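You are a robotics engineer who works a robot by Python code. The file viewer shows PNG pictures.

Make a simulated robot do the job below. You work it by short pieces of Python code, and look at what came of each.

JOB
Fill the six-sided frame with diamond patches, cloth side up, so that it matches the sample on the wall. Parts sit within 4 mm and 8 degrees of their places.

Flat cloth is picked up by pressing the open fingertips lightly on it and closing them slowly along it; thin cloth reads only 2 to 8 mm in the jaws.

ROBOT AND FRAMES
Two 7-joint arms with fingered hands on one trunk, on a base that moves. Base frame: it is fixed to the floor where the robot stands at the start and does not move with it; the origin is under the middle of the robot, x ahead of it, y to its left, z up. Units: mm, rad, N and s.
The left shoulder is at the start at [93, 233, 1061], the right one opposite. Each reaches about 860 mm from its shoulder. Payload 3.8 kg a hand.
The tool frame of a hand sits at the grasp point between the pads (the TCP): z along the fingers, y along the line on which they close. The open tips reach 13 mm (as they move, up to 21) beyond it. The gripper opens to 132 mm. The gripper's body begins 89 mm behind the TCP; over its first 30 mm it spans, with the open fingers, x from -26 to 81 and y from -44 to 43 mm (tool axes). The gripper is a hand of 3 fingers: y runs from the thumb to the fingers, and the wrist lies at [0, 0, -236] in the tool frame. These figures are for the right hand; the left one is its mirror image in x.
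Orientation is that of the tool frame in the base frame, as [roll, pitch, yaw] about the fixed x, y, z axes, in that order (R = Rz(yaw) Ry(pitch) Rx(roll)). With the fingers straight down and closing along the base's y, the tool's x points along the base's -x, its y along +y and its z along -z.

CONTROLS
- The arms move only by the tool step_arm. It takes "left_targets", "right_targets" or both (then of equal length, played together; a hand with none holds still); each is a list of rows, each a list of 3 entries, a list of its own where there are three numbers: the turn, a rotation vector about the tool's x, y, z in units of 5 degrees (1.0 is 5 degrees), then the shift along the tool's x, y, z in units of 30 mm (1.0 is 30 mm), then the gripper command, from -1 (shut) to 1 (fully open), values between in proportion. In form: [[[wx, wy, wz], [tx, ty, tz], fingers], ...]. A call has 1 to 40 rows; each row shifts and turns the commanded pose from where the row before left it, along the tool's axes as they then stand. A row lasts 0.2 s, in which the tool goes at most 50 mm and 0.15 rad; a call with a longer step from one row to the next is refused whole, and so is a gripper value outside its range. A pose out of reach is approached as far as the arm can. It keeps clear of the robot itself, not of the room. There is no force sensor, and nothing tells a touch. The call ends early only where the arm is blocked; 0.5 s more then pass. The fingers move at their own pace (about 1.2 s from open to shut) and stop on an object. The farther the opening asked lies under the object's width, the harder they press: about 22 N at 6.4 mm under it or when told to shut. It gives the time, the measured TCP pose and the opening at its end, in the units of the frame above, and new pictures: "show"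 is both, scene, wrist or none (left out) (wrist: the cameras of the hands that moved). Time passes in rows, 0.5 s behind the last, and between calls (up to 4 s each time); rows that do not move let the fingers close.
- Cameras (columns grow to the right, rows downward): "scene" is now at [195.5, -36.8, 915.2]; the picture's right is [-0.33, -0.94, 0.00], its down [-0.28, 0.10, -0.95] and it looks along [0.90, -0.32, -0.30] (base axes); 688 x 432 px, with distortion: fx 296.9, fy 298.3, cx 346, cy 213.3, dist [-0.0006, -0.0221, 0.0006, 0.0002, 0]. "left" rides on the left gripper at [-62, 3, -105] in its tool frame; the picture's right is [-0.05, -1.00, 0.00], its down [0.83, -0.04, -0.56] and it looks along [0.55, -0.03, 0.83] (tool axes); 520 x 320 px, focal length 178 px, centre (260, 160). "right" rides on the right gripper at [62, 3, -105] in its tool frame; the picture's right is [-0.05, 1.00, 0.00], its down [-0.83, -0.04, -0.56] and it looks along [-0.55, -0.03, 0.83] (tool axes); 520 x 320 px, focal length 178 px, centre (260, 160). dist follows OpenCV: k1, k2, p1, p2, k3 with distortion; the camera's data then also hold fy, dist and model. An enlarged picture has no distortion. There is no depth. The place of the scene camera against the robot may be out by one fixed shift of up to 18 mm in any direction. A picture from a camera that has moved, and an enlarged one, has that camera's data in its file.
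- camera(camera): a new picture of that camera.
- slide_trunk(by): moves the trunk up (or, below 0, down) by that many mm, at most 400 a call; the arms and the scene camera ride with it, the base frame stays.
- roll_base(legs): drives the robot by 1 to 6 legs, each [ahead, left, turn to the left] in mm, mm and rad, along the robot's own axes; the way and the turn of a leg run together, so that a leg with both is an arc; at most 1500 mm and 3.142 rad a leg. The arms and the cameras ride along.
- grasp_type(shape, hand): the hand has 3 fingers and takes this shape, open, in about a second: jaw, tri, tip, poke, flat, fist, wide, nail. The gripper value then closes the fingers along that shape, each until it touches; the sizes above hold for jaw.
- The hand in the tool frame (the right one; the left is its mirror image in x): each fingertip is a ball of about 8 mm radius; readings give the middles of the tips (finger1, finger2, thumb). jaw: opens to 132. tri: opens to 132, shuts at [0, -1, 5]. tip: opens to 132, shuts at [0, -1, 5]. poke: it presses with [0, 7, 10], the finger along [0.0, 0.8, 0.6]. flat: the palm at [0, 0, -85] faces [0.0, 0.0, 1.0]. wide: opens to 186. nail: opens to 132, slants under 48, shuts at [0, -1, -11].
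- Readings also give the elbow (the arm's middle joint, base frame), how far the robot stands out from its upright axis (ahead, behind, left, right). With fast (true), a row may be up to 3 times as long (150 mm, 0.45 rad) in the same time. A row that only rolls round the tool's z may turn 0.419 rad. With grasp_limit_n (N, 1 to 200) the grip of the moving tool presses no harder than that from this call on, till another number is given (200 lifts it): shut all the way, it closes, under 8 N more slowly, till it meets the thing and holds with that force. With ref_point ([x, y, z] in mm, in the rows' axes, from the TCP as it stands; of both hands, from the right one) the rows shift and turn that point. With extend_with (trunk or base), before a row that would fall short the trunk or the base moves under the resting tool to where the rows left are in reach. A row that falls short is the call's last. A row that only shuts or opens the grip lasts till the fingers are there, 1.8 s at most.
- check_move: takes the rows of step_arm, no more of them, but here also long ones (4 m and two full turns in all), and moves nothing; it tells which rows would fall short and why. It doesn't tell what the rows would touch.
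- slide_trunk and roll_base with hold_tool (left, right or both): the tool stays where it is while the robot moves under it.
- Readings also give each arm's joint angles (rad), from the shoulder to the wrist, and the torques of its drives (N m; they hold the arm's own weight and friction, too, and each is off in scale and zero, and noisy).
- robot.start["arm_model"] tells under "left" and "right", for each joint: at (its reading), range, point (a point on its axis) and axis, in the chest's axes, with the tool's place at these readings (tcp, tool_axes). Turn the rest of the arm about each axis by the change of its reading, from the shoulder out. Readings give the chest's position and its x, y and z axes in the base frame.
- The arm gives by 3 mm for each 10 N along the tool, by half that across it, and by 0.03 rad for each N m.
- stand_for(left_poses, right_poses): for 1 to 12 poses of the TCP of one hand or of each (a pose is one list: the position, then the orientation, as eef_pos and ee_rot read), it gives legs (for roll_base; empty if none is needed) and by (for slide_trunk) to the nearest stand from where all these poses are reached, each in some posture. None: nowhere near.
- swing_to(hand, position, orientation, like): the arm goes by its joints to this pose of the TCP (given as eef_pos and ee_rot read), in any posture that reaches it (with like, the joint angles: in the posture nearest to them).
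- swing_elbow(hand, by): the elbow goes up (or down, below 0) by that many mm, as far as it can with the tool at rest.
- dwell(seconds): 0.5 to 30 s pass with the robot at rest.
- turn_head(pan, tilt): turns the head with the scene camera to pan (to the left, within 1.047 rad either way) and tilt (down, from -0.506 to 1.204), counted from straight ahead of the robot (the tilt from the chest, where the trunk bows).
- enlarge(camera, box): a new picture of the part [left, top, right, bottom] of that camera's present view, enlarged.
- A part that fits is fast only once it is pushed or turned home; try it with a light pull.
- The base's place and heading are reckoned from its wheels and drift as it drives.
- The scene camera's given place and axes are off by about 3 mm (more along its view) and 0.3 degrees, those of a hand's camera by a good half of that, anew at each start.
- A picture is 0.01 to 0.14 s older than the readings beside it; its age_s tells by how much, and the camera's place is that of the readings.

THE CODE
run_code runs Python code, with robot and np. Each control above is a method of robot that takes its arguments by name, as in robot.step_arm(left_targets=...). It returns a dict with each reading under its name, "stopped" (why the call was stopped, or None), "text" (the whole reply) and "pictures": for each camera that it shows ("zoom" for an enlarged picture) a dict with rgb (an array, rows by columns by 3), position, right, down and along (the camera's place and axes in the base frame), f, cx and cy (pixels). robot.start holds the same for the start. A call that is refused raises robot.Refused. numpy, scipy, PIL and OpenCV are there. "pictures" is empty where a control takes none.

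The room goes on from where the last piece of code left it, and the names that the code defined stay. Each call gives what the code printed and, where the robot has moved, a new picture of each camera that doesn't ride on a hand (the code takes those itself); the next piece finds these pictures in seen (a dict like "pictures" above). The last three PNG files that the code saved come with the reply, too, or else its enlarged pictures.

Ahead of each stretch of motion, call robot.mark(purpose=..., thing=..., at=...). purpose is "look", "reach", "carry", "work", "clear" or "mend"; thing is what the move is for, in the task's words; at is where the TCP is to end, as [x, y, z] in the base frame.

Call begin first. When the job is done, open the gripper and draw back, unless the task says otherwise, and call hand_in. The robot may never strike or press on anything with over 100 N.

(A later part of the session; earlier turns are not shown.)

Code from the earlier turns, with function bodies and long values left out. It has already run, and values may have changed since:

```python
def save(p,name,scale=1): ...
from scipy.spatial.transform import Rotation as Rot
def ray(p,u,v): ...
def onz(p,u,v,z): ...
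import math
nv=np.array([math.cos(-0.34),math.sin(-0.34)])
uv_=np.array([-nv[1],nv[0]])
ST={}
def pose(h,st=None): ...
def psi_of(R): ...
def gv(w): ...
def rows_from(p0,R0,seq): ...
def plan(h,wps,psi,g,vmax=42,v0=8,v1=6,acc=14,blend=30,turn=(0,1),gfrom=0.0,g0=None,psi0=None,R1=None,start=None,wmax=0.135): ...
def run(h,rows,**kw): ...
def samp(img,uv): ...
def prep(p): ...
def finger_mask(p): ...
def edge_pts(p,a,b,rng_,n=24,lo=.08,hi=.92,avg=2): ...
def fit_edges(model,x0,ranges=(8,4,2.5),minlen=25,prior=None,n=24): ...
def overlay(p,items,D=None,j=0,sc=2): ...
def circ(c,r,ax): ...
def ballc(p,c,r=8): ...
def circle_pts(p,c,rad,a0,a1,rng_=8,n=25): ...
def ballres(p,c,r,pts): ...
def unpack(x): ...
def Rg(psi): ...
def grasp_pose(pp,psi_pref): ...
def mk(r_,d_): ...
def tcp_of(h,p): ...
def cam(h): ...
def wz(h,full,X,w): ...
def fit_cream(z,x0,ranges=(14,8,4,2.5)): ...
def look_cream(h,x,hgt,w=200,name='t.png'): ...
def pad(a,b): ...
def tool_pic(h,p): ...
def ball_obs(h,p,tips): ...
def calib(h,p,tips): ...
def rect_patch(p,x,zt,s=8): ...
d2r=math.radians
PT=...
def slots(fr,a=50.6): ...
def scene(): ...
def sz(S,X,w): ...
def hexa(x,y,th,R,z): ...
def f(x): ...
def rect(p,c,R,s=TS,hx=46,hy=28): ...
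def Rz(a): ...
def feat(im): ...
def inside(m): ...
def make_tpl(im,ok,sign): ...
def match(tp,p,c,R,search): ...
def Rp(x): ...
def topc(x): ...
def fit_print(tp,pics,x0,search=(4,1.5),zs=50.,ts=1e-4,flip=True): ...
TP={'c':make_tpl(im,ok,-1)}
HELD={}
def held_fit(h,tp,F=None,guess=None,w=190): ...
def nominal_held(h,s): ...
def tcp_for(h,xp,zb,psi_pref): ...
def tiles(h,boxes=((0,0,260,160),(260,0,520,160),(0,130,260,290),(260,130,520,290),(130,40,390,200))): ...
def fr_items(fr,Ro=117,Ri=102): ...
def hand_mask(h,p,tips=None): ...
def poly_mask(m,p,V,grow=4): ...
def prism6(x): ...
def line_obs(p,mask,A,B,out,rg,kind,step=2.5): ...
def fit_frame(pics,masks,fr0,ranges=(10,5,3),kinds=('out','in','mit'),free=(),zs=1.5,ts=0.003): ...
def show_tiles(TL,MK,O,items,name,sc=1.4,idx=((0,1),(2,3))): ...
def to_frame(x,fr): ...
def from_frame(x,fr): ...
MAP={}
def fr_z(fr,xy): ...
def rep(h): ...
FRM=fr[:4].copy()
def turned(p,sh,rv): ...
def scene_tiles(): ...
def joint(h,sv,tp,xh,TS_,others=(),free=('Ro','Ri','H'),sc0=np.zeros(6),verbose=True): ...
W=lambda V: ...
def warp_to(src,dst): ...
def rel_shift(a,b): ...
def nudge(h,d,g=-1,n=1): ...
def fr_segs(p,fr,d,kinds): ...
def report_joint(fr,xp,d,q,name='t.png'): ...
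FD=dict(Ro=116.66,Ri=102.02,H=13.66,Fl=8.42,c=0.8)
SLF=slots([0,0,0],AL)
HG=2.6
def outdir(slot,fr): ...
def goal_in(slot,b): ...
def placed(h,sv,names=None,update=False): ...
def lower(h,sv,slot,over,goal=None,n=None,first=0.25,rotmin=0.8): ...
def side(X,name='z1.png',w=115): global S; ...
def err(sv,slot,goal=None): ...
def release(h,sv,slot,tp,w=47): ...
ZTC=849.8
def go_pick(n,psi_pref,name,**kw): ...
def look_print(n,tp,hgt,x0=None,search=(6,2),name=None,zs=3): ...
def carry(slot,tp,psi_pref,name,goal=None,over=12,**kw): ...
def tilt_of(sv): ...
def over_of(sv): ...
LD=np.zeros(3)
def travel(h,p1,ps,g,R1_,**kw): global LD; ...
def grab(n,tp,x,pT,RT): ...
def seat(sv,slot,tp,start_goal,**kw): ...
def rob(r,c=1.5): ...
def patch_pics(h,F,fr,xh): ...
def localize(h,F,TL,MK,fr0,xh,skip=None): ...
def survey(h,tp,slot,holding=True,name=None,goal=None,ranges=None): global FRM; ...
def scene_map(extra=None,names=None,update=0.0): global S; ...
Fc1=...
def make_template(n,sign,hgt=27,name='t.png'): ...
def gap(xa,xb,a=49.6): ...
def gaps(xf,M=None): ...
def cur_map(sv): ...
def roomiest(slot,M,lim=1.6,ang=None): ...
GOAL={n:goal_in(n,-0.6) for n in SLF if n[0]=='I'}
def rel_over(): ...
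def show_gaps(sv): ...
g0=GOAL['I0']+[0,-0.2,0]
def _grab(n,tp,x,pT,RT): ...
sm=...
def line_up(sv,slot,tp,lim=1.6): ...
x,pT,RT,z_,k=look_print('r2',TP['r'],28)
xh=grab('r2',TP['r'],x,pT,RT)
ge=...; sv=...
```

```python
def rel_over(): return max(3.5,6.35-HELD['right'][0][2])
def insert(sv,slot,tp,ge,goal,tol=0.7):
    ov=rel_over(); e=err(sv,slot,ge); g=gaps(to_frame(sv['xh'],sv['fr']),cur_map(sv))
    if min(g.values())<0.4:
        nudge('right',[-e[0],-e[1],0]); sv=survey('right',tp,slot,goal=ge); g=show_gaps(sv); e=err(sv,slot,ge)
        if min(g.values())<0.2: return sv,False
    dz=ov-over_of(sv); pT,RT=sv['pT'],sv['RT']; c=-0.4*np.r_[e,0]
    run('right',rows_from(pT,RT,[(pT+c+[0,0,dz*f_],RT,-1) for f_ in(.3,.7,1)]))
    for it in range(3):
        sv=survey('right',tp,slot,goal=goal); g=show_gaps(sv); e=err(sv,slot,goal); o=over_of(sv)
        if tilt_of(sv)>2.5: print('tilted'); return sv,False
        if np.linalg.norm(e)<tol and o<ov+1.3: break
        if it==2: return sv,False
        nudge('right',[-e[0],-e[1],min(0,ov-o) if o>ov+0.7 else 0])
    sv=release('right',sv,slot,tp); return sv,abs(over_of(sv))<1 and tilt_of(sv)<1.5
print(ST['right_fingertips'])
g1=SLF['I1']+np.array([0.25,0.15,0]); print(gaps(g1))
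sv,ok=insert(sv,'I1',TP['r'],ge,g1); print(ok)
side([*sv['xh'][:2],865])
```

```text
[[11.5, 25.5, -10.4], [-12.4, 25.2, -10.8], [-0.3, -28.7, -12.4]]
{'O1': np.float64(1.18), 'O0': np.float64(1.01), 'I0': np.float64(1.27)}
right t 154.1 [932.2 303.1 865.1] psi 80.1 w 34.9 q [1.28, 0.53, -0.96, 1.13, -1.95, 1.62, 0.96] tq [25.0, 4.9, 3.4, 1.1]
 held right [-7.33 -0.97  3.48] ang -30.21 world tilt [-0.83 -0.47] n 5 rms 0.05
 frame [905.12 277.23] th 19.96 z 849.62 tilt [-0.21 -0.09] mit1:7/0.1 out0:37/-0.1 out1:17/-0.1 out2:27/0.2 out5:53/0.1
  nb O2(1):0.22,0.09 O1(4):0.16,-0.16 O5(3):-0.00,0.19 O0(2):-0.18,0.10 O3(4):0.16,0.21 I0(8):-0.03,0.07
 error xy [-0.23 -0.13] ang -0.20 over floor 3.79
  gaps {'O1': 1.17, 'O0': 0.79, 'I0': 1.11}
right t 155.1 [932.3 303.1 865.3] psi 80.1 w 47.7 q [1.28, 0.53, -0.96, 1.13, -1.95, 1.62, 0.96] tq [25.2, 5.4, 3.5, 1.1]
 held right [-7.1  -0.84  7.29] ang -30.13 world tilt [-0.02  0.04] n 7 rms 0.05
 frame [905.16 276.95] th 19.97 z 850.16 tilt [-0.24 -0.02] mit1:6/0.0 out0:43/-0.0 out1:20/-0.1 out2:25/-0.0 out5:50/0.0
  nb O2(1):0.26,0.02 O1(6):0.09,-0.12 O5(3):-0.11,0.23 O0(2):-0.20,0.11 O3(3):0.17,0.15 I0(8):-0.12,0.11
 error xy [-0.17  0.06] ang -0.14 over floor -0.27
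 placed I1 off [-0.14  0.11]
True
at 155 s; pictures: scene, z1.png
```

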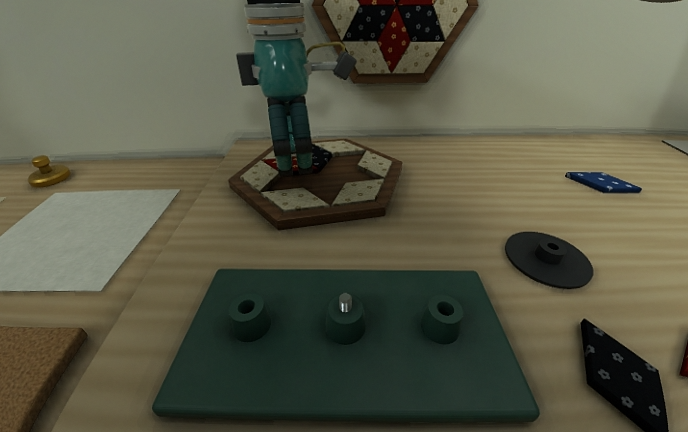

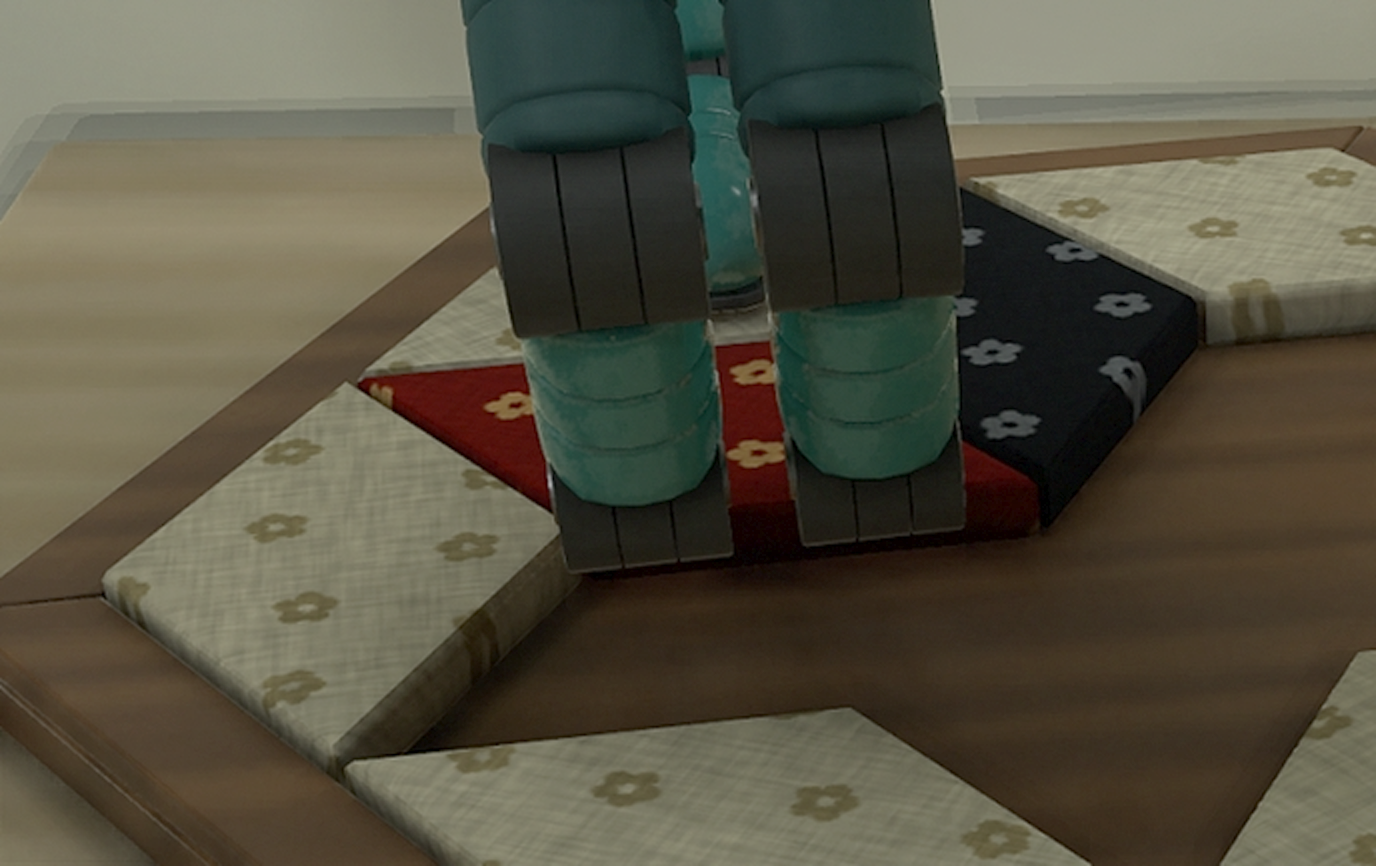

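```python
PT['r3']=[643.7,-219.6,d2r(-11.7)]
if go_pick('r3',-0.7,'red diamond patch by the poster',turn=(0.05,0.85),up=912):
    x,pT,RT,z_,k=look_print('r3',TP['r'],28,search=(8,2),name='t.png')
    F3=cam('right'); save(F3,'right.png',2)
    frs,sm=scene_map()
```

```text
r3 psi -41.7 s -1
right t 160.4 [ 648.9 -223.7  877.3] psi -41.3 w 49.5 q [-0.13, 1.91, -0.42, 1.52, -1.12, 0.97, 2.04] tq [6.3, 15.2, 3.0, -1.7]
  r3 [ 644.97 -219.15    2.95  850.77] height 26.20 in tool [ 5.95 -0.97 26.23] ang 30.16 n 7 rms 0.10
scene frame [9.0573e+02 2.7698e+02 3.5000e-01 8.4998e+02] [20.04 -0.13  0.06] {('mit', 0): (4, -0.68), ('mit', 1): (16, -0.2), ('mit', 2): (5, 0.15), ('mit', 3): (7, 0.34), ('mit', 4): (8, 0.71), ('out', 0): (56, -0.06), ('out', 1): (57, 0.06), ('out', 2): (58, 0.0), ('out', 4): (42, -0.03), ('out', 5): (21, -0.32)}
  O2 off goal (-0.09 0.34) -0.30 deg; vs map (0.03 0.09) -0.04 n6 rms 0.25
  O1 off goal (0.11 0.40) -0.17 deg; vs map (0.08 0.00) -0.00 n6 rms 0.19
  O5 off goal (-0.20 -0.51) -0.18 deg; vs map (-0.07 0.04) 0.00 n6 rms 0.21
  O4 off goal (0.02 -0.40) -0.01 deg; vs map (-0.04 -0.01) 0.02 n6 rms 0.22
  O0 off goal (0.12 -0.14) 0.09 deg; vs map (-0.00 -0.00) -0.01 n6 rms 0.27
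  O3 off goal (-0.37 0.09) -0.45 deg; vs map (-0.03 -0.00) -0.04 n6 rms 0.29
  I0 off goal (-0.16 -0.06) 0.32 deg; vs map (-0.12 0.09) 0.01 n8 rms 0.07
  I1 off goal (-0.18 -0.12) -0.08 deg; vs map (-0.04 -0.24) 0.06 n7 rms 0.10
at 160 s; pictures: scene, t.png, right.png
```

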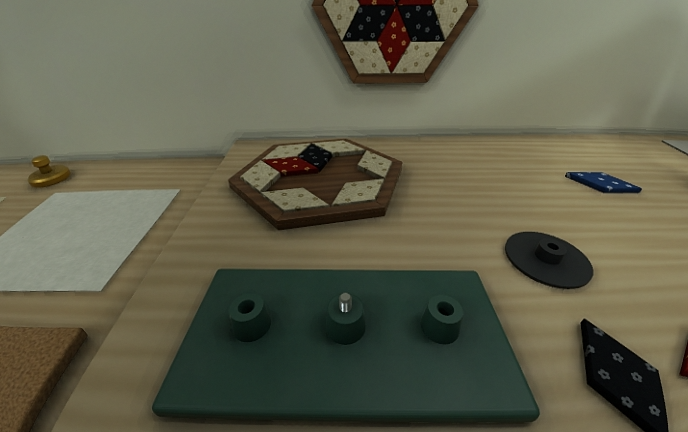

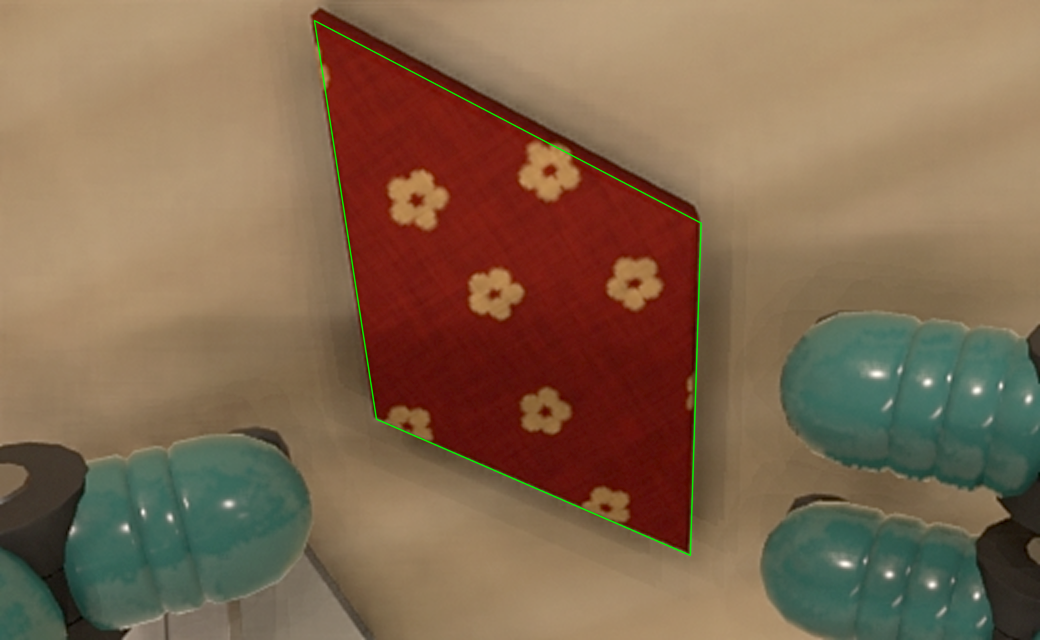

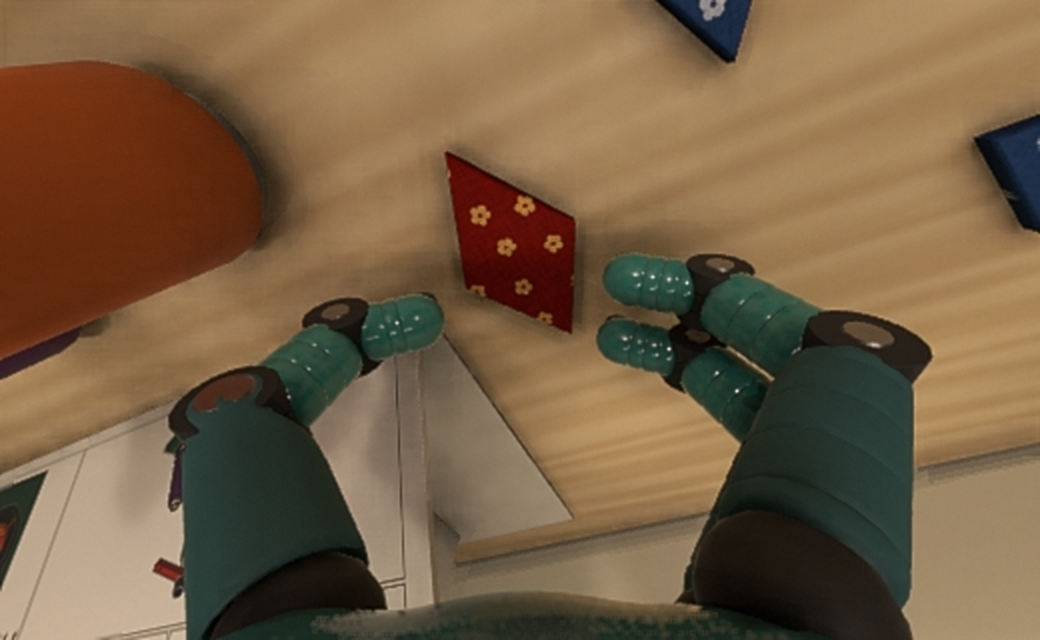

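```python
for n in sm: MAP[n]=(MAP[n][0]+0.6*(sm[n]-MAP[n][0]),MAP[n][1])
A0,B0=onz(F3,0,472/2,851),onz(F3,168/2,406/2,851)
for X in(A0,B0,onz(F3,443/2,338/2,853),onz(F3,572/2,517/2,853)): print(X.round(),'v,u',(X[:2]@nv).round(1),(X[:2]@uv_).round(1))
t_=(B0-A0)/np.linalg.norm(B0-A0); up_=np.r_[nv*0.488,0.873]; n_=np.cross(t_,up_); n_/=np.linalg.norm(n_); n_*=np.sign(n_[2])
ps,s,xy=grasp_pose(x,-0.7); Rf=Rg(ps); pf=np.r_[xy,x[3]+2.0]
q=tool_pic('right',F3)
for nm,(u,v,zz) in {'DIP cap':(335,313,-20),'PIP cap':(222,392,-48)}.items():
    r_=ray(q,u/2,v/2); X=q['position']+r_*(10.5-q['position'][0])/r_[0]; print(nm,X.round(1))
    for dx in(-10,0,10):
        W=pf+Rf@np.array([dx,X[1],X[2]]); print('   to poster plane %.1f'%((W-B0)@n_),'u %.1f'%(W[:2]@uv_))
W=pf+Rf@np.array([0,-34,-11]); print('ball',(W-B0)@n_,W[:2]@uv_)
```

```text
[ 523. -558.  851.] v,u 679.1 -352.0
[ 577. -415.  851.] v,u 682.8 -199.0
[ 650. -272.  853.] v,u 704.0 -39.8
[ 808. -328.  853.] v,u 871.0 -39.5
DIP cap [ 10.5 -51.6 -22.1]
   to poster plane 20.1 u -44.4
   to poster plane 28.3 u -40.8
   to poster plane 36.5 u -37.1
PIP cap [ 10.5 -62.5 -52. ]
   to poster plane 37.9 u -54.2
   to poster plane 46.1 u -50.5
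   to poster plane 54.3 u -46.8
ball 17.456375296900703 -24.525050526143087
at 160 s; pictures: none, as the robot has not moved
```

```python
def play(p,R,rows):
    out=[]
    for w,t,g in rows:
        p=p+R@(np.array(t)*30); R=R@Rot.from_rotvec(np.array(w)*d2r(5)).as_matrix(); out.append((p,R))
    return out
xh=grab('r3',TP['r'],x,pT,RT)
if xh is not None:
    g=from_frame(SLF['I5'],FRM); p1,R1_,ps=tcp_for('right',g,ZTC+FD['Fl']+14,1.4); p0,R0=pose('right')
    rows=plan('right',[[*p0[:2],910],[*p1[:2],910],p1],ps,-1,vmax=38,v0=5,v1=4,acc=11,blend=[24,28],R1=R1_,turn=(0.16,0.95)); print(len(rows))
    for p,R in play(p0,R0,rows)[:8]:
        pts=[p+R@np.array(v) for v in((-10,-52,-22),(-10,-62,-52),(-51,-10,-110))]
        print(p.round(),'%.0f'%math.degrees(psi_of(R)),[(round((W-B0)@n_),round(W[:2]@uv_)) for W in pts])
```

```text
right t 161.7 [ 648.5 -224.7  851.3] psi -41.3 w 49.5 q [-0.1, 1.83, -0.43, 1.51, -1.23, 0.97, 2.08] tq [6.9, 15.3, 3.2, -1.4]
  r3 [ 644.28 -219.25    2.95  849.56] height 2.30 in tool [5.93 0.95 2.25] ang 30.17 n 7 rms 0.09
right t 162.9 [ 648.8 -224.4  851.5] psi -41.3 w 35.3 q [-0.1, 1.83, -0.43, 1.51, -1.23, 0.97, 2.08] tq [5.7, 15.2, 3.0, -1.6]
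 held right [ 5.92 -0.4   2.26] ang 29.80 world tilt [-0.43  0.33] n 7 rms 0.14
24
[ 649. -224.  856.] -41 [(22, -47), (40, -56), (19, -22)]
[ 649. -224.  872.] -41 [(30, -47), (48, -56), (26, -22)]
[ 650. -223.  897.] -41 [(42, -45), (60, -54), (38, -20)]
[ 662. -202.  910.] -41 [(45, -22), (63, -30), (41, 4)]
[ 676. -177.  910.] -38 [(39, 7), (56, -2), (36, 34)]
[ 691. -152.  910.] -33 [(30, 35), (47, 25), (30, 67)]
[ 706. -127.  910.] -26 [(20, 63), (36, 54), (24, 102)]
[ 721. -102.  910.] -19 [(11, 93), (25, 83), (19, 136)]
at 163 s; pictures: scene, 760_zoom.png, 763_zoom.png
```

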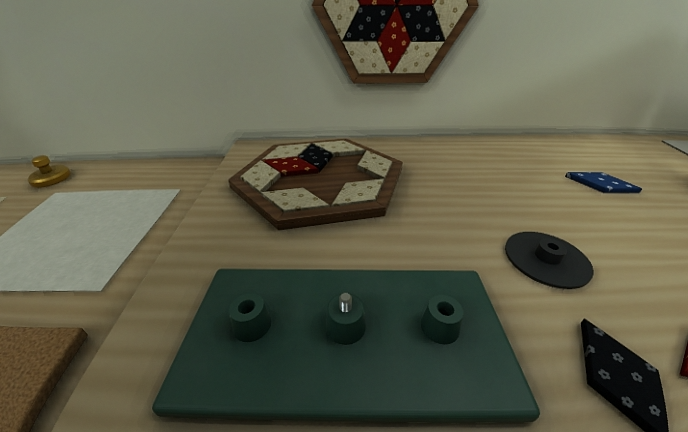

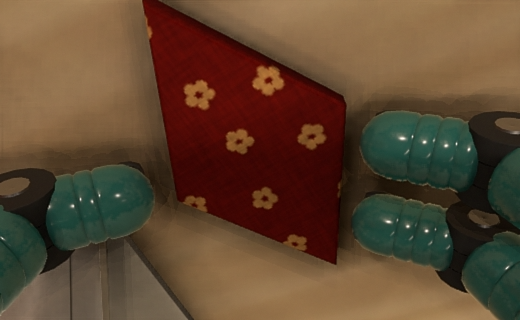

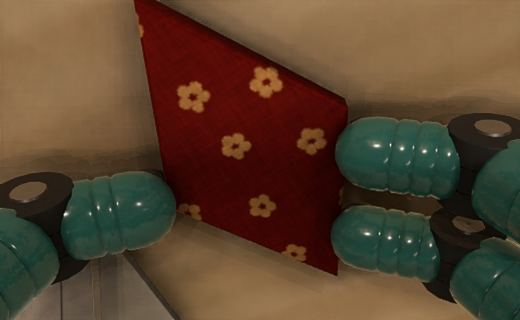

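```python
sv=carry('I5',TP['r'],1.4,'red diamond patch to the far-right point of the star',over=14,up=910,turn=(0.16,0.95))
if sv:
    sv,ge=line_up(sv,'I5',TP['r'])
    g5=SLF['I5']+np.array([0.1,-0.55,0]); print(gaps(g5,cur_map(sv)))
    sv,ok=insert(sv,'I5',TP['r'],ge,g5); print(ok)
    side([*sv['xh'][:2],865])
```

```text
I5 [920.8 241.5 874.5] psi 80.2
right t 168.6 [921.  239.5 874. ] psi 80.1 w 35.0 q [1.19, 0.69, -0.89, 1.29, -1.93, 1.64, 0.92] tq [24.3, 5.6, 3.8, 1.1]
 held right [ 6.15 -0.53  2.7 ] ang 29.96 world tilt [-0.43 -0.33] n 6 rms 0.10
 frame [904.57 276.5 ] th 19.98 z 848.85 tilt [-0.24 -0.01] in3:7/0.3 mit0:5/0.3 mit3:8/-0.2 mit4:4/0.1 mit5:16/-0.1 out0:39/-0.1 out1:19/-0.2 out2:9/-0.2 out3:40/-0.3 out4:62/0.0 out5:29/-0.0
  nb O1(6):0.20,-0.08 O5(2):-0.26,0.19 O4(6):0.10,0.13 O0(5):-0.15,0.03 O3(2):0.28,-0.11 I0(3):0.00,-0.08 I1(7):0.02,-0.09
 error xy [-0.7 -1.5] ang 0.02 over floor 13.78
entry [-0.5  0.5] {'O5': np.float64(1.39), 'O4': np.float64(0.83), 'I0': np.float64(0.86), 'I1': np.float64(1.56)}
 move [ 0.48  2.53 -4.18] [0. 0. 0.]
right t 169.4 [920.7 242.4 870.8] psi 80.1 w 35.0 q [1.19, 0.68, -0.9, 1.28, -1.94, 1.64, 0.92] tq [23.9, 5.8, 3.8, 1.1]
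 held right [ 6.16 -0.53  2.69] ang 29.96 world tilt [-0.48 -0.38] n 6 rms 0.11
 frame [903.83 277.03] th 20.03 z 847.75 tilt [-0.29 -0.06] mit0:3/0.2 mit3:8/-0.1 mit5:16/-0.1 out0:39/-0.2 out1:19/-0.1 out2:10/-0.2 out3:34/-0.2 out4:59/0.0 out5:31/-0.0
  nb O1(6):0.13,-0.04 O5(4):-0.23,0.19 O4(6):0.12,0.10 O0(5):-0.22,0.04 O3(2):0.24,-0.17 I0(3):-0.03,-0.07 I1(7):-0.04,-0.08
 error xy [0.61 1.41] ang 0.09 over floor 10.12
  gaps {'O5': 0.93, 'O4': 2.3, 'I0': -0.58, 'I1': 0.1}
{'O5': np.float64(0.28), 'O4': np.float64(0.84), 'I0': np.float64(0.84), 'I1': np.float64(2.07)}
right t 169.8 [919.7 240.9 869.8] psi 80.1 w 35.0 q [1.19, 0.69, -0.9, 1.28, -1.94, 1.64, 0.92] tq [23.6, 6.4, 4.0, 1.3]
 held right [ 6.16 -0.52  2.69] ang 29.95 world tilt [-0.46 -0.38] n 6 rms 0.10
 frame [905.19 277.05] th 20.04 z 849.18 tilt [-0.25 -0.03] mit0:6/0.2 mit1:5/0.0 mit3:8/-0.1 mit5:16/-0.1 out0:38/-0.1 out1:19/-0.1 out2:10/-0.2 out3:35/-0.3 out4:60/0.1 out5:31/0.0
  nb O1(6):0.13,-0.07 O5(3):-0.28,0.21 O4(6):0.06,0.12 O0(5):-0.20,0.04 O3(2):0.22,-0.15 I0(3):-0.05,-0.06 I1(7):-0.04,-0.09
 error xy [0.36 0.62] ang 0.06 over floor 9.25
  gaps {'O5': 1.08, 'O4': 1.58, 'I0': 0.16, 'I1': 0.84}
False
at 170 s; pictures: scene, t.png, z1.png
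```

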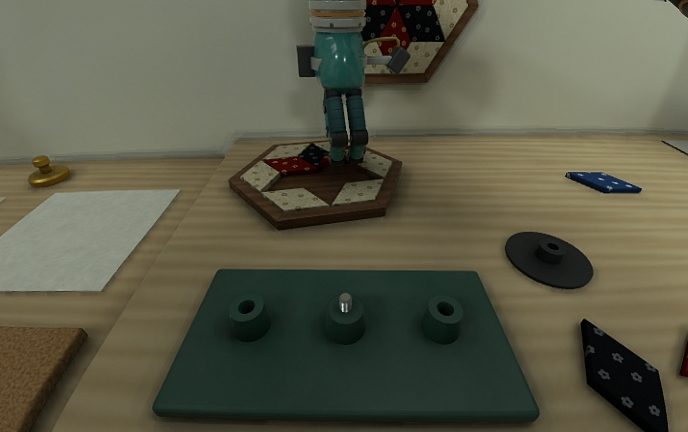

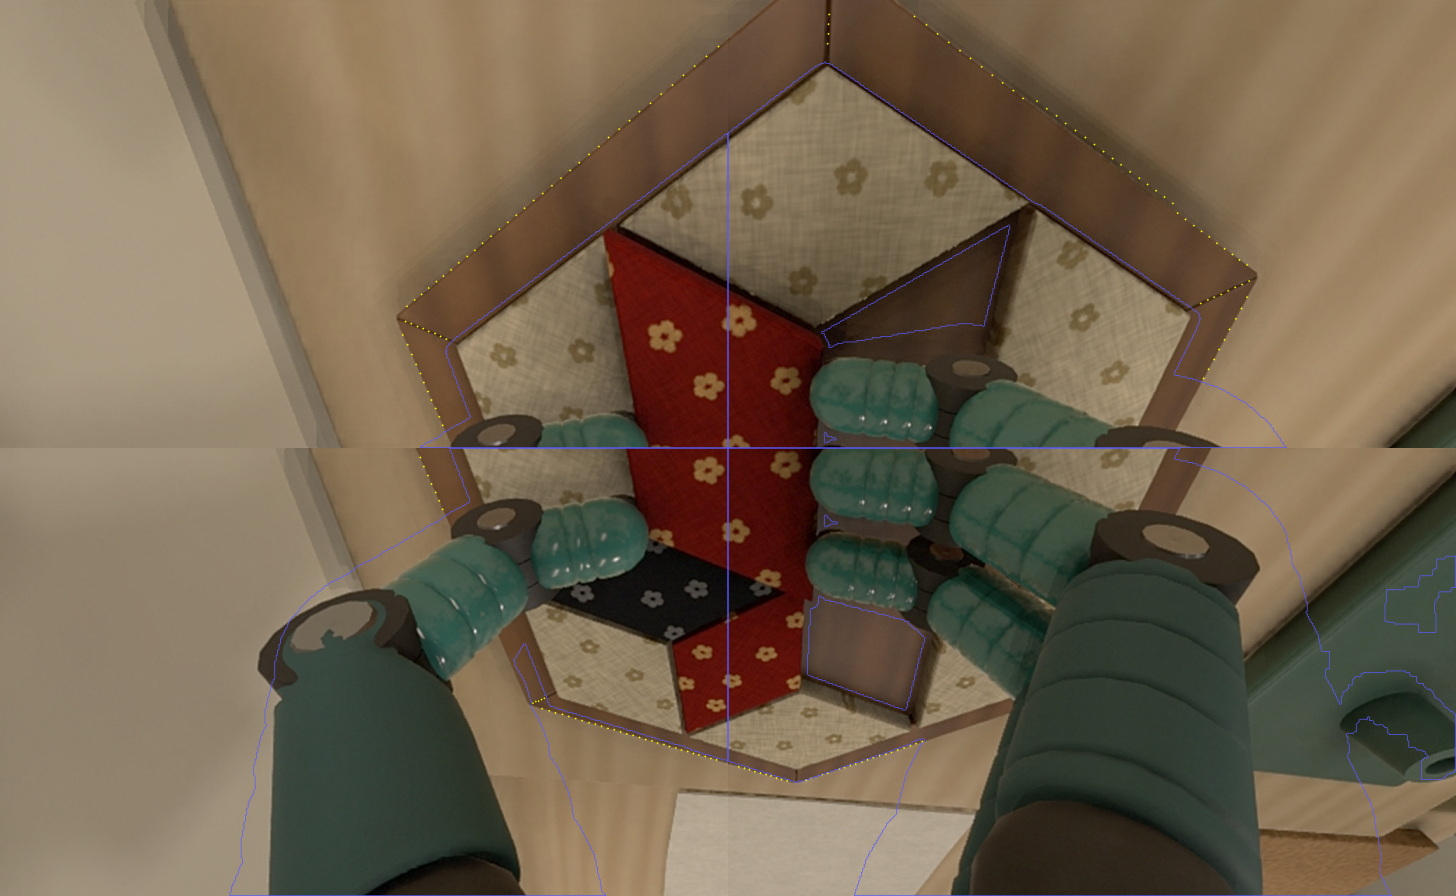

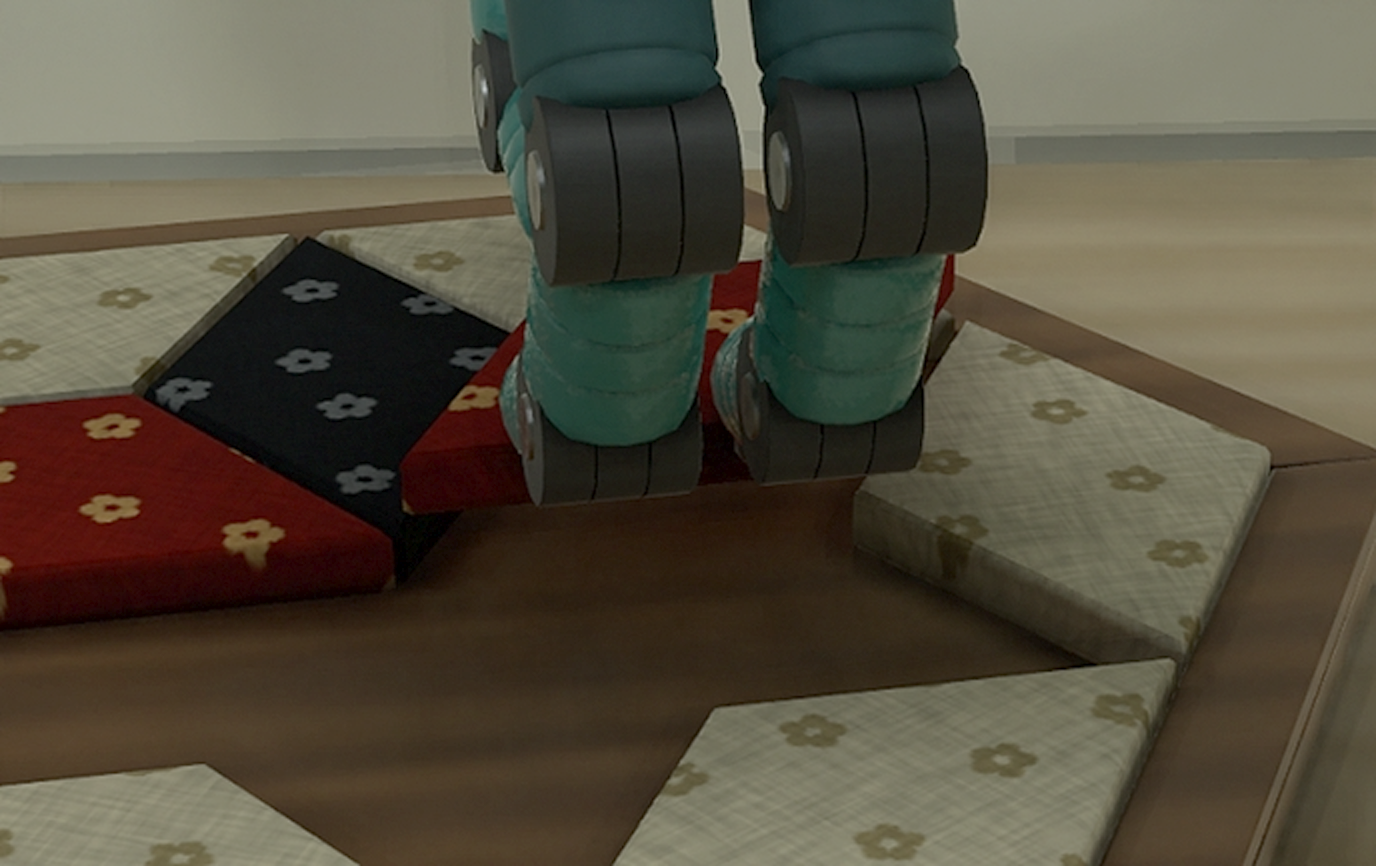

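```python
g5=SLF['I5']+np.array([-0.15,-0.1,0]); print(gaps(g5,cur_map(sv)))
sv,ok=insert(sv,'I5',TP['r'],ge,g5); print(ok)
side([*sv['xh'][:2],865])
```

```text
{'O5': np.float64(0.77), 'O4': np.float64(0.89), 'I0': np.float64(0.83), 'I1': np.float64(1.62)}
right t 170.2 [921.7 240.4 871.2] psi 80.1 w 35.0 q [1.18, 0.69, -0.9, 1.28, -1.94, 1.64, 0.92] tq [23.5, 6.3, 3.9, 1.3]
 held right [ 6.11 -0.55  2.75] ang 29.97 world tilt [-0.43 -0.72] n 7 rms 0.11
 frame [904.77 276.06] th 19.98 z 848.38 tilt [-0.31 -0.15] in3:34/0.3 mit0:3/0.3 mit3:8/-0.2 mit4:3/0.0 mit5:16/-0.1 out0:38/-0.1 out1:19/-0.2 out2:9/-0.2 out3:36/-0.4 out4:61/0.0 out5:32/0.0
  nb O1(6):0.17,-0.07 O5(3):-0.26,0.22 O4(6):0.07,0.14 O0(5):-0.15,0.06 O3(2):0.24,-0.12 I0(3):-0.02,-0.05 I1(7):-0.01,-0.08
 error xy [ 0.   -0.37] ang 0.04 over floor 9.09
  gaps {'O5': 1.32, 'O4': 0.56, 'I0': 1.17, 'I1': 1.85}
right t 171.1 [919.8 240.5 864.1] psi 80.1 w 35.0 q [1.18, 0.68, -0.9, 1.28, -1.94, 1.63, 0.91] tq [23.6, 5.8, 3.6, 1.1]
 held right [ 6.19 -0.62  2.57] ang 29.94 world tilt [-0.76 -0.04] n 6 rms 0.10
 frame [904.17 276.82] th 19.94 z 849.92 tilt [-0.31 -0.04] mit1:4/0.1 mit3:8/-0.1 mit4:3/-0.1 mit5:16/0.0 out0:37/-0.1 out1:17/-0.2 out2:12/-0.2 out3:36/-0.2 out4:61/0.0 out5:29/0.1
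  nb O1(6):0.11,-0.02 O5(3):-0.26,0.26 O4(6):-0.04,0.08 O0(6):-0.21,0.08 O3(2):0.21,-0.15 I0(6):-0.04,-0.03 I1(7):-0.05,-0.03
 error xy [-0.57 -0.66] ang 0.06 over floor 4.52
  gaps {'O5': 1.14, 'O4': 0.07, 'I0': 1.73, 'I1': 2.44}
right t 171.6 [920.7 241.9 863.6] psi 80.1 w 35.0 q [1.18, 0.68, -0.9, 1.27, -1.94, 1.62, 0.91] tq [24.8, 5.8, 3.7, 1.1]
 held right [ 6.17 -0.61  2.6 ] ang 29.95 world tilt [-0.62  0.06] n 6 rms 0.10
 frame [906.08 278.64] th 20.09 z 849.12 tilt [-0.21  0.01] mit1:3/0.2 mit3:6/-0.1 mit5:16/0.0 out0:36/-0.1 out1:17/-0.1 out2:12/-0.2 out3:35/-0.2 out4:61/0.0 out5:29/0.1
  nb O1(6):0.12,-0.05 O5(3):-0.28,0.23 O4(6):-0.10,0.11 O0(6):-0.20,0.05 O3(2):0.21,-0.15 I0(6):-0.06,-0.05 I1(7):-0.04,-0.05
 error xy [-0.51 -0.29] ang 0.02 over floor 2.95
  gaps {'O5': 1.17, 'O4': 0.43, 'I0': 1.37, 'I1': 2.08}
right t 172.7 [920.9 241.9 863.9] psi 80.1 w 47.9 q [1.18, 0.68, -0.9, 1.27, -1.94, 1.62, 0.91] tq [23.9, 6.2, 3.7, 1.2]
 held right [ 6.1  -0.8   5.34] ang 30.03 world tilt [-0.23  0.16] n 7 rms 0.05
 frame [906.   278.06] th 20.05 z 849.80 tilt [-0.22 -0.05] in3:3/0.5 mit0:6/0.3 mit3:8/-0.1 mit5:16/0.0 out0:39/-0.2 out1:18/-0.2 out2:7/-0.2 out3:35/-0.3 out4:60/0.0 out5:24/0.0
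  nb O1(6):0.15,-0.06 O5(3):-0.21,0.20 O4(6):-0.06,0.09 O0(6):-0.20,0.00 O3(2):0.24,-0.16 I0(7):-0.03,-0.08 I1(7):-0.02,-0.08
 error xy [-0.11  0.22] ang 0.13 over floor -0.16
 placed I5 off [-0.03  0.24]
True
at 173 s; pictures: scene, z1.png
```

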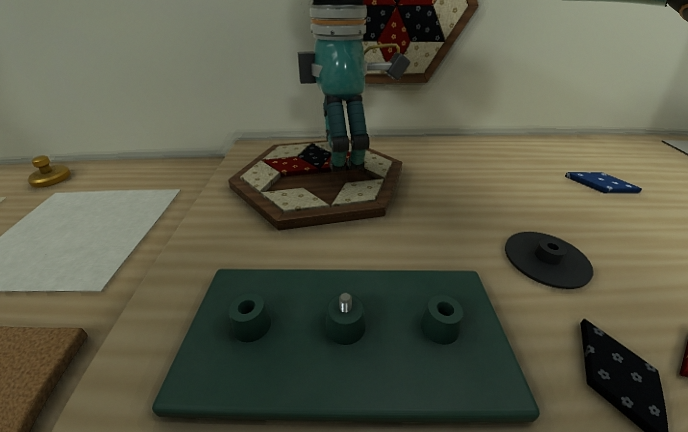

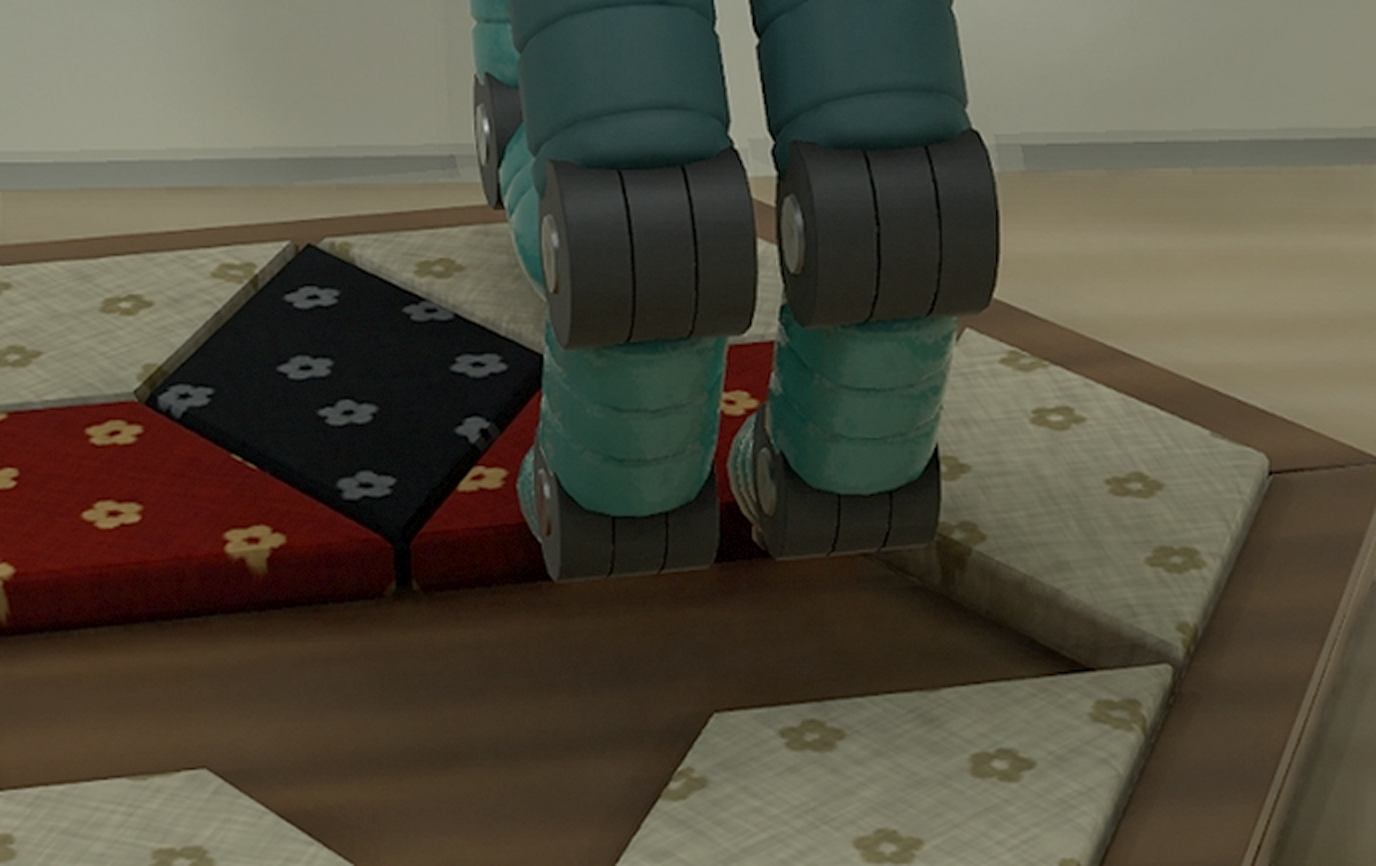

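```python
def line_up(sv,slot,tp,lim=1.6,ld=0.45):
    g=roomiest(slot,cur_map(sv),lim); print('entry',(g-SLF[slot])[:2].round(2),{k:float(v) for k,v in gaps(g,cur_map(sv)).items()})
    s2=dict(sv); s2['pT']=sv['pT']-ld*LD
    lower('right',s2,slot,9.6,goal=g,n=3 if over_of(sv)>13 else 2)
    sv=survey('right',tp,slot,goal=g); show_gaps(sv); return sv,g
def insert(sv,slot,tp,ge,goal,tol=0.75):
    ov=rel_over(); e=err(sv,slot,ge); g=gaps(to_frame(sv['xh'],sv['fr']),cur_map(sv)); c=-0.6*np.r_[e,0]
    if min(g.values())<0.1:
        nudge('right',[-e[0],-e[1],0]); sv=survey('right',tp,slot,goal=ge); g=show_gaps(sv); e=err(sv,slot,ge); c=-0.3*np.r_[e,0]
        if min(g.values())<0.0: return sv,False
    dz=ov-over_of(sv); pT,RT=sv['pT'],sv['RT']
    run('right',rows_from(pT,RT,[(pT+c+[0,0,dz*f_],RT,-1) for f_ in(.12,.5,.85,1)]))
    for it in range(3):
        sv=survey('right',tp,slot,goal=goal); g=show_gaps(sv); e=err(sv,slot,goal); o=over_of(sv)
        if tilt_of(sv)>2.5: print('tilted'); return sv,False
        if np.linalg.norm(e)<tol and o<ov+1.5: break
        if it==2: return sv,False
        nudge('right',[-e[0],-e[1],0.6*(ov-o) if o>ov+1.0 else 0])
    sv=release('right',sv,slot,tp); return sv,abs(over_of(sv))<1 and tilt_of(sv)<1.5
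print(onz(Fc1,985/2,60/2,858),onz(Fc1,830/2,0,858))
PT['k2']=[485.5,-121,d2r(-26)]
if go_pick('k2',2.0,'black diamond patch near the table edge'):
    x,pT,RT,z_,k=look_print('k2',TP['k'],28,search=(8,2),name='t0.png')
    frs,sm=scene_map()
    for n in sm: MAP[n]=(MAP[n][0]+0.6*(sm[n]-MAP[n][0]),MAP[n][1])
    xh=grab('k2',TP['k'],x,pT,RT) if k>=6 else None
    if xh is not None:
        sv=carry('I2',TP['k'],1.4,'black diamond patch to the near-left point of the star',over=14)
        if sv: sv,ge=line_up(sv,'I2',TP['k'])
```

```text
[ 450.15005998 -106.45238978  858.        ] [500.40604928 -98.94964933 858.        ]
k2 psi 124.0 s -1
right t 177.6 [ 480.8 -117.6  881.2] psi 123.7 w 49.4 q [0.38, 2.37, -1.43, 2.27, -1.16, 0.36, -0.78] tq [2.0, 12.0, 1.0, -1.1]
  k2 [ 487.89 -124.22    2.72  850.56] height 30.25 in tool [ 9.28 -1.52 30.26] ang 32.10 n 8 rms 0.10
scene frame [9.0572e+02 2.7706e+02 3.5000e-01 8.5000e+02] [20.05 -0.12  0.06] {('mit', 0): (3, -0.68), ('mit', 1): (15, -0.2), ('mit', 2): (5, 0.09), ('mit', 3): (8, 0.35), ('mit', 4): (8, 0.78), ('mit', 5): (3, 0.9), ('out', 0): (56, -0.04), ('out', 1): (57, 0.05), ('out', 2): (58, 0.0), ('out', 4): (42, -0.0), ('out', 5): (32, -0.23)}
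  O2 off goal (-0.05 0.25) -0.28 deg; vs map (0.05 -0.06) 0.00 n6 rms 0.27
  O1 off goal (0.12 0.39) -0.18 deg; vs map (0.05 -0.01) -0.01 n6 rms 0.19
  O5 off goal (-0.20 -0.54) -0.23 deg; vs map (-0.03 -0.01) -0.05 n6 rms 0.22
  O4 off goal (-0.11 -0.34) -0.20 deg; vs map (-0.15 0.05) -0.19 n6 rms 0.22
  O0 off goal (0.02 -0.08) 0.10 deg; vs map (-0.10 0.06) 0.01 n6 rms 0.26
  O3 off goal (-0.37 0.09) -0.46 deg; vs map (-0.01 0.00) -0.03 n6 rms 0.30
  I0 off goal (-0.16 -0.07) 0.32 deg; vs map (-0.05 0.02) 0.00 n8 rms 0.07
  I1 off goal (-0.35 0.03) -0.12 deg; vs map (-0.19 0.06) -0.02 n7 rms 0.08
  I5 off goal (-0.09 0.12) 0.13 deg; vs map (-0.05 -0.12) 0.00 n7 rms 0.07
right t 178.9 [ 483.2 -120.5  851.3] psi 126.0 w 49.4 q [0.31, 2.28, -1.4, 2.22, -1.28, 0.31, -0.71] tq [1.5, 12.6, 1.2, -1.1]
  k2 [ 488.5  -124.36    2.72  849.3 ] height 2.80 in tool [ 5.45 -1.7   2.81] ang 29.85 n 8 rms 0.11
right t 180.4 [ 483.2 -120.7  851.8] psi 126.2 w 35.2 q [0.31, 2.28, -1.4, 2.22, -1.28, 0.31, -0.71] tq [1.6, 12.4, 1.0, -0.9]
 held right [ 5.27 -0.99  2.34] ang 30.18 world tilt [ 0.4  -0.52] n 8 rms 0.10
I2 [890.9 324.7 874.6] psi 79.9
right t 185.9 [891.1 325.6 875. ] psi 80.0 w 34.9 q [1.23, 0.56, -0.94, 1.36, -1.95, 1.68, 1.12] tq [23.7, 4.4, 3.7, 1.1]
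 held right [ 5.15 -0.95  3.09] ang 30.17 world tilt [ 0.45 -0.15] n 7 rms 0.09
 frame [903.94 276.35] th 20.00 z 849.84 tilt [-0.17 -0.06] mit0:5/0.2 mit1:5/-0.1 out0:29/-0.1 out1:25/-0.1 out2:36/0.0 out5:44/0.1
  nb O2(1):0.14,-0.04 O1(2):-0.04,-0.09 O5(2):-0.16,0.08 O0(5):-0.21,-0.07 O3(2):0.09,0.14 I0(8):-0.10,-0.07 I1(2):0.01,-0.15 I5(3):-0.16,-0.01
 error xy [0.27 2.  ] ang -0.01 over floor 14.58
entry [-0.1  0.1] {'O2': 0.92, 'O1': 1.24, 'I0': 1.96, 'I1': 0.92, 'I5': 1.17}
 move [-0.08 -1.6  -4.98] [0. 0. 0.]
right t 187.0 [890.7 322.6 869.9] psi 80.0 w 34.9 q [1.22, 0.56, -0.94, 1.35, -1.95, 1.67, 1.11] tq [24.0, 4.5, 3.8, 1.2]
 held right [ 5.13 -0.95  3.11] ang 30.18 world tilt [ 0.47 -0.17] n 8 rms 0.10
 frame [904.68 276.33] th 20.11 z 849.67 tilt [-0.12  0.01] mit0:6/0.2 mit1:6/-0.1 out0:21/-0.2 out1:29/-0.1 out2:30/0.1 out5:41/0.1
  nb O2(1):0.18,0.01 O1(4):-0.02,-0.09 O5(3):0.11,0.03 O0(4):-0.19,-0.06 O3(2):0.08,0.22 I0(8):-0.10,-0.06 I1(2):-0.01,-0.14 I5(3):-0.17,0.02
 error xy [0.76 0.33] ang -0.02 over floor 8.96
  gaps {'O2': 1.63, 'O1': 0.49, 'I0': 1.98, 'I1': 0.24, 'I5': 1.87}
at 187 s; pictures: scene, t0.png, t.png
```

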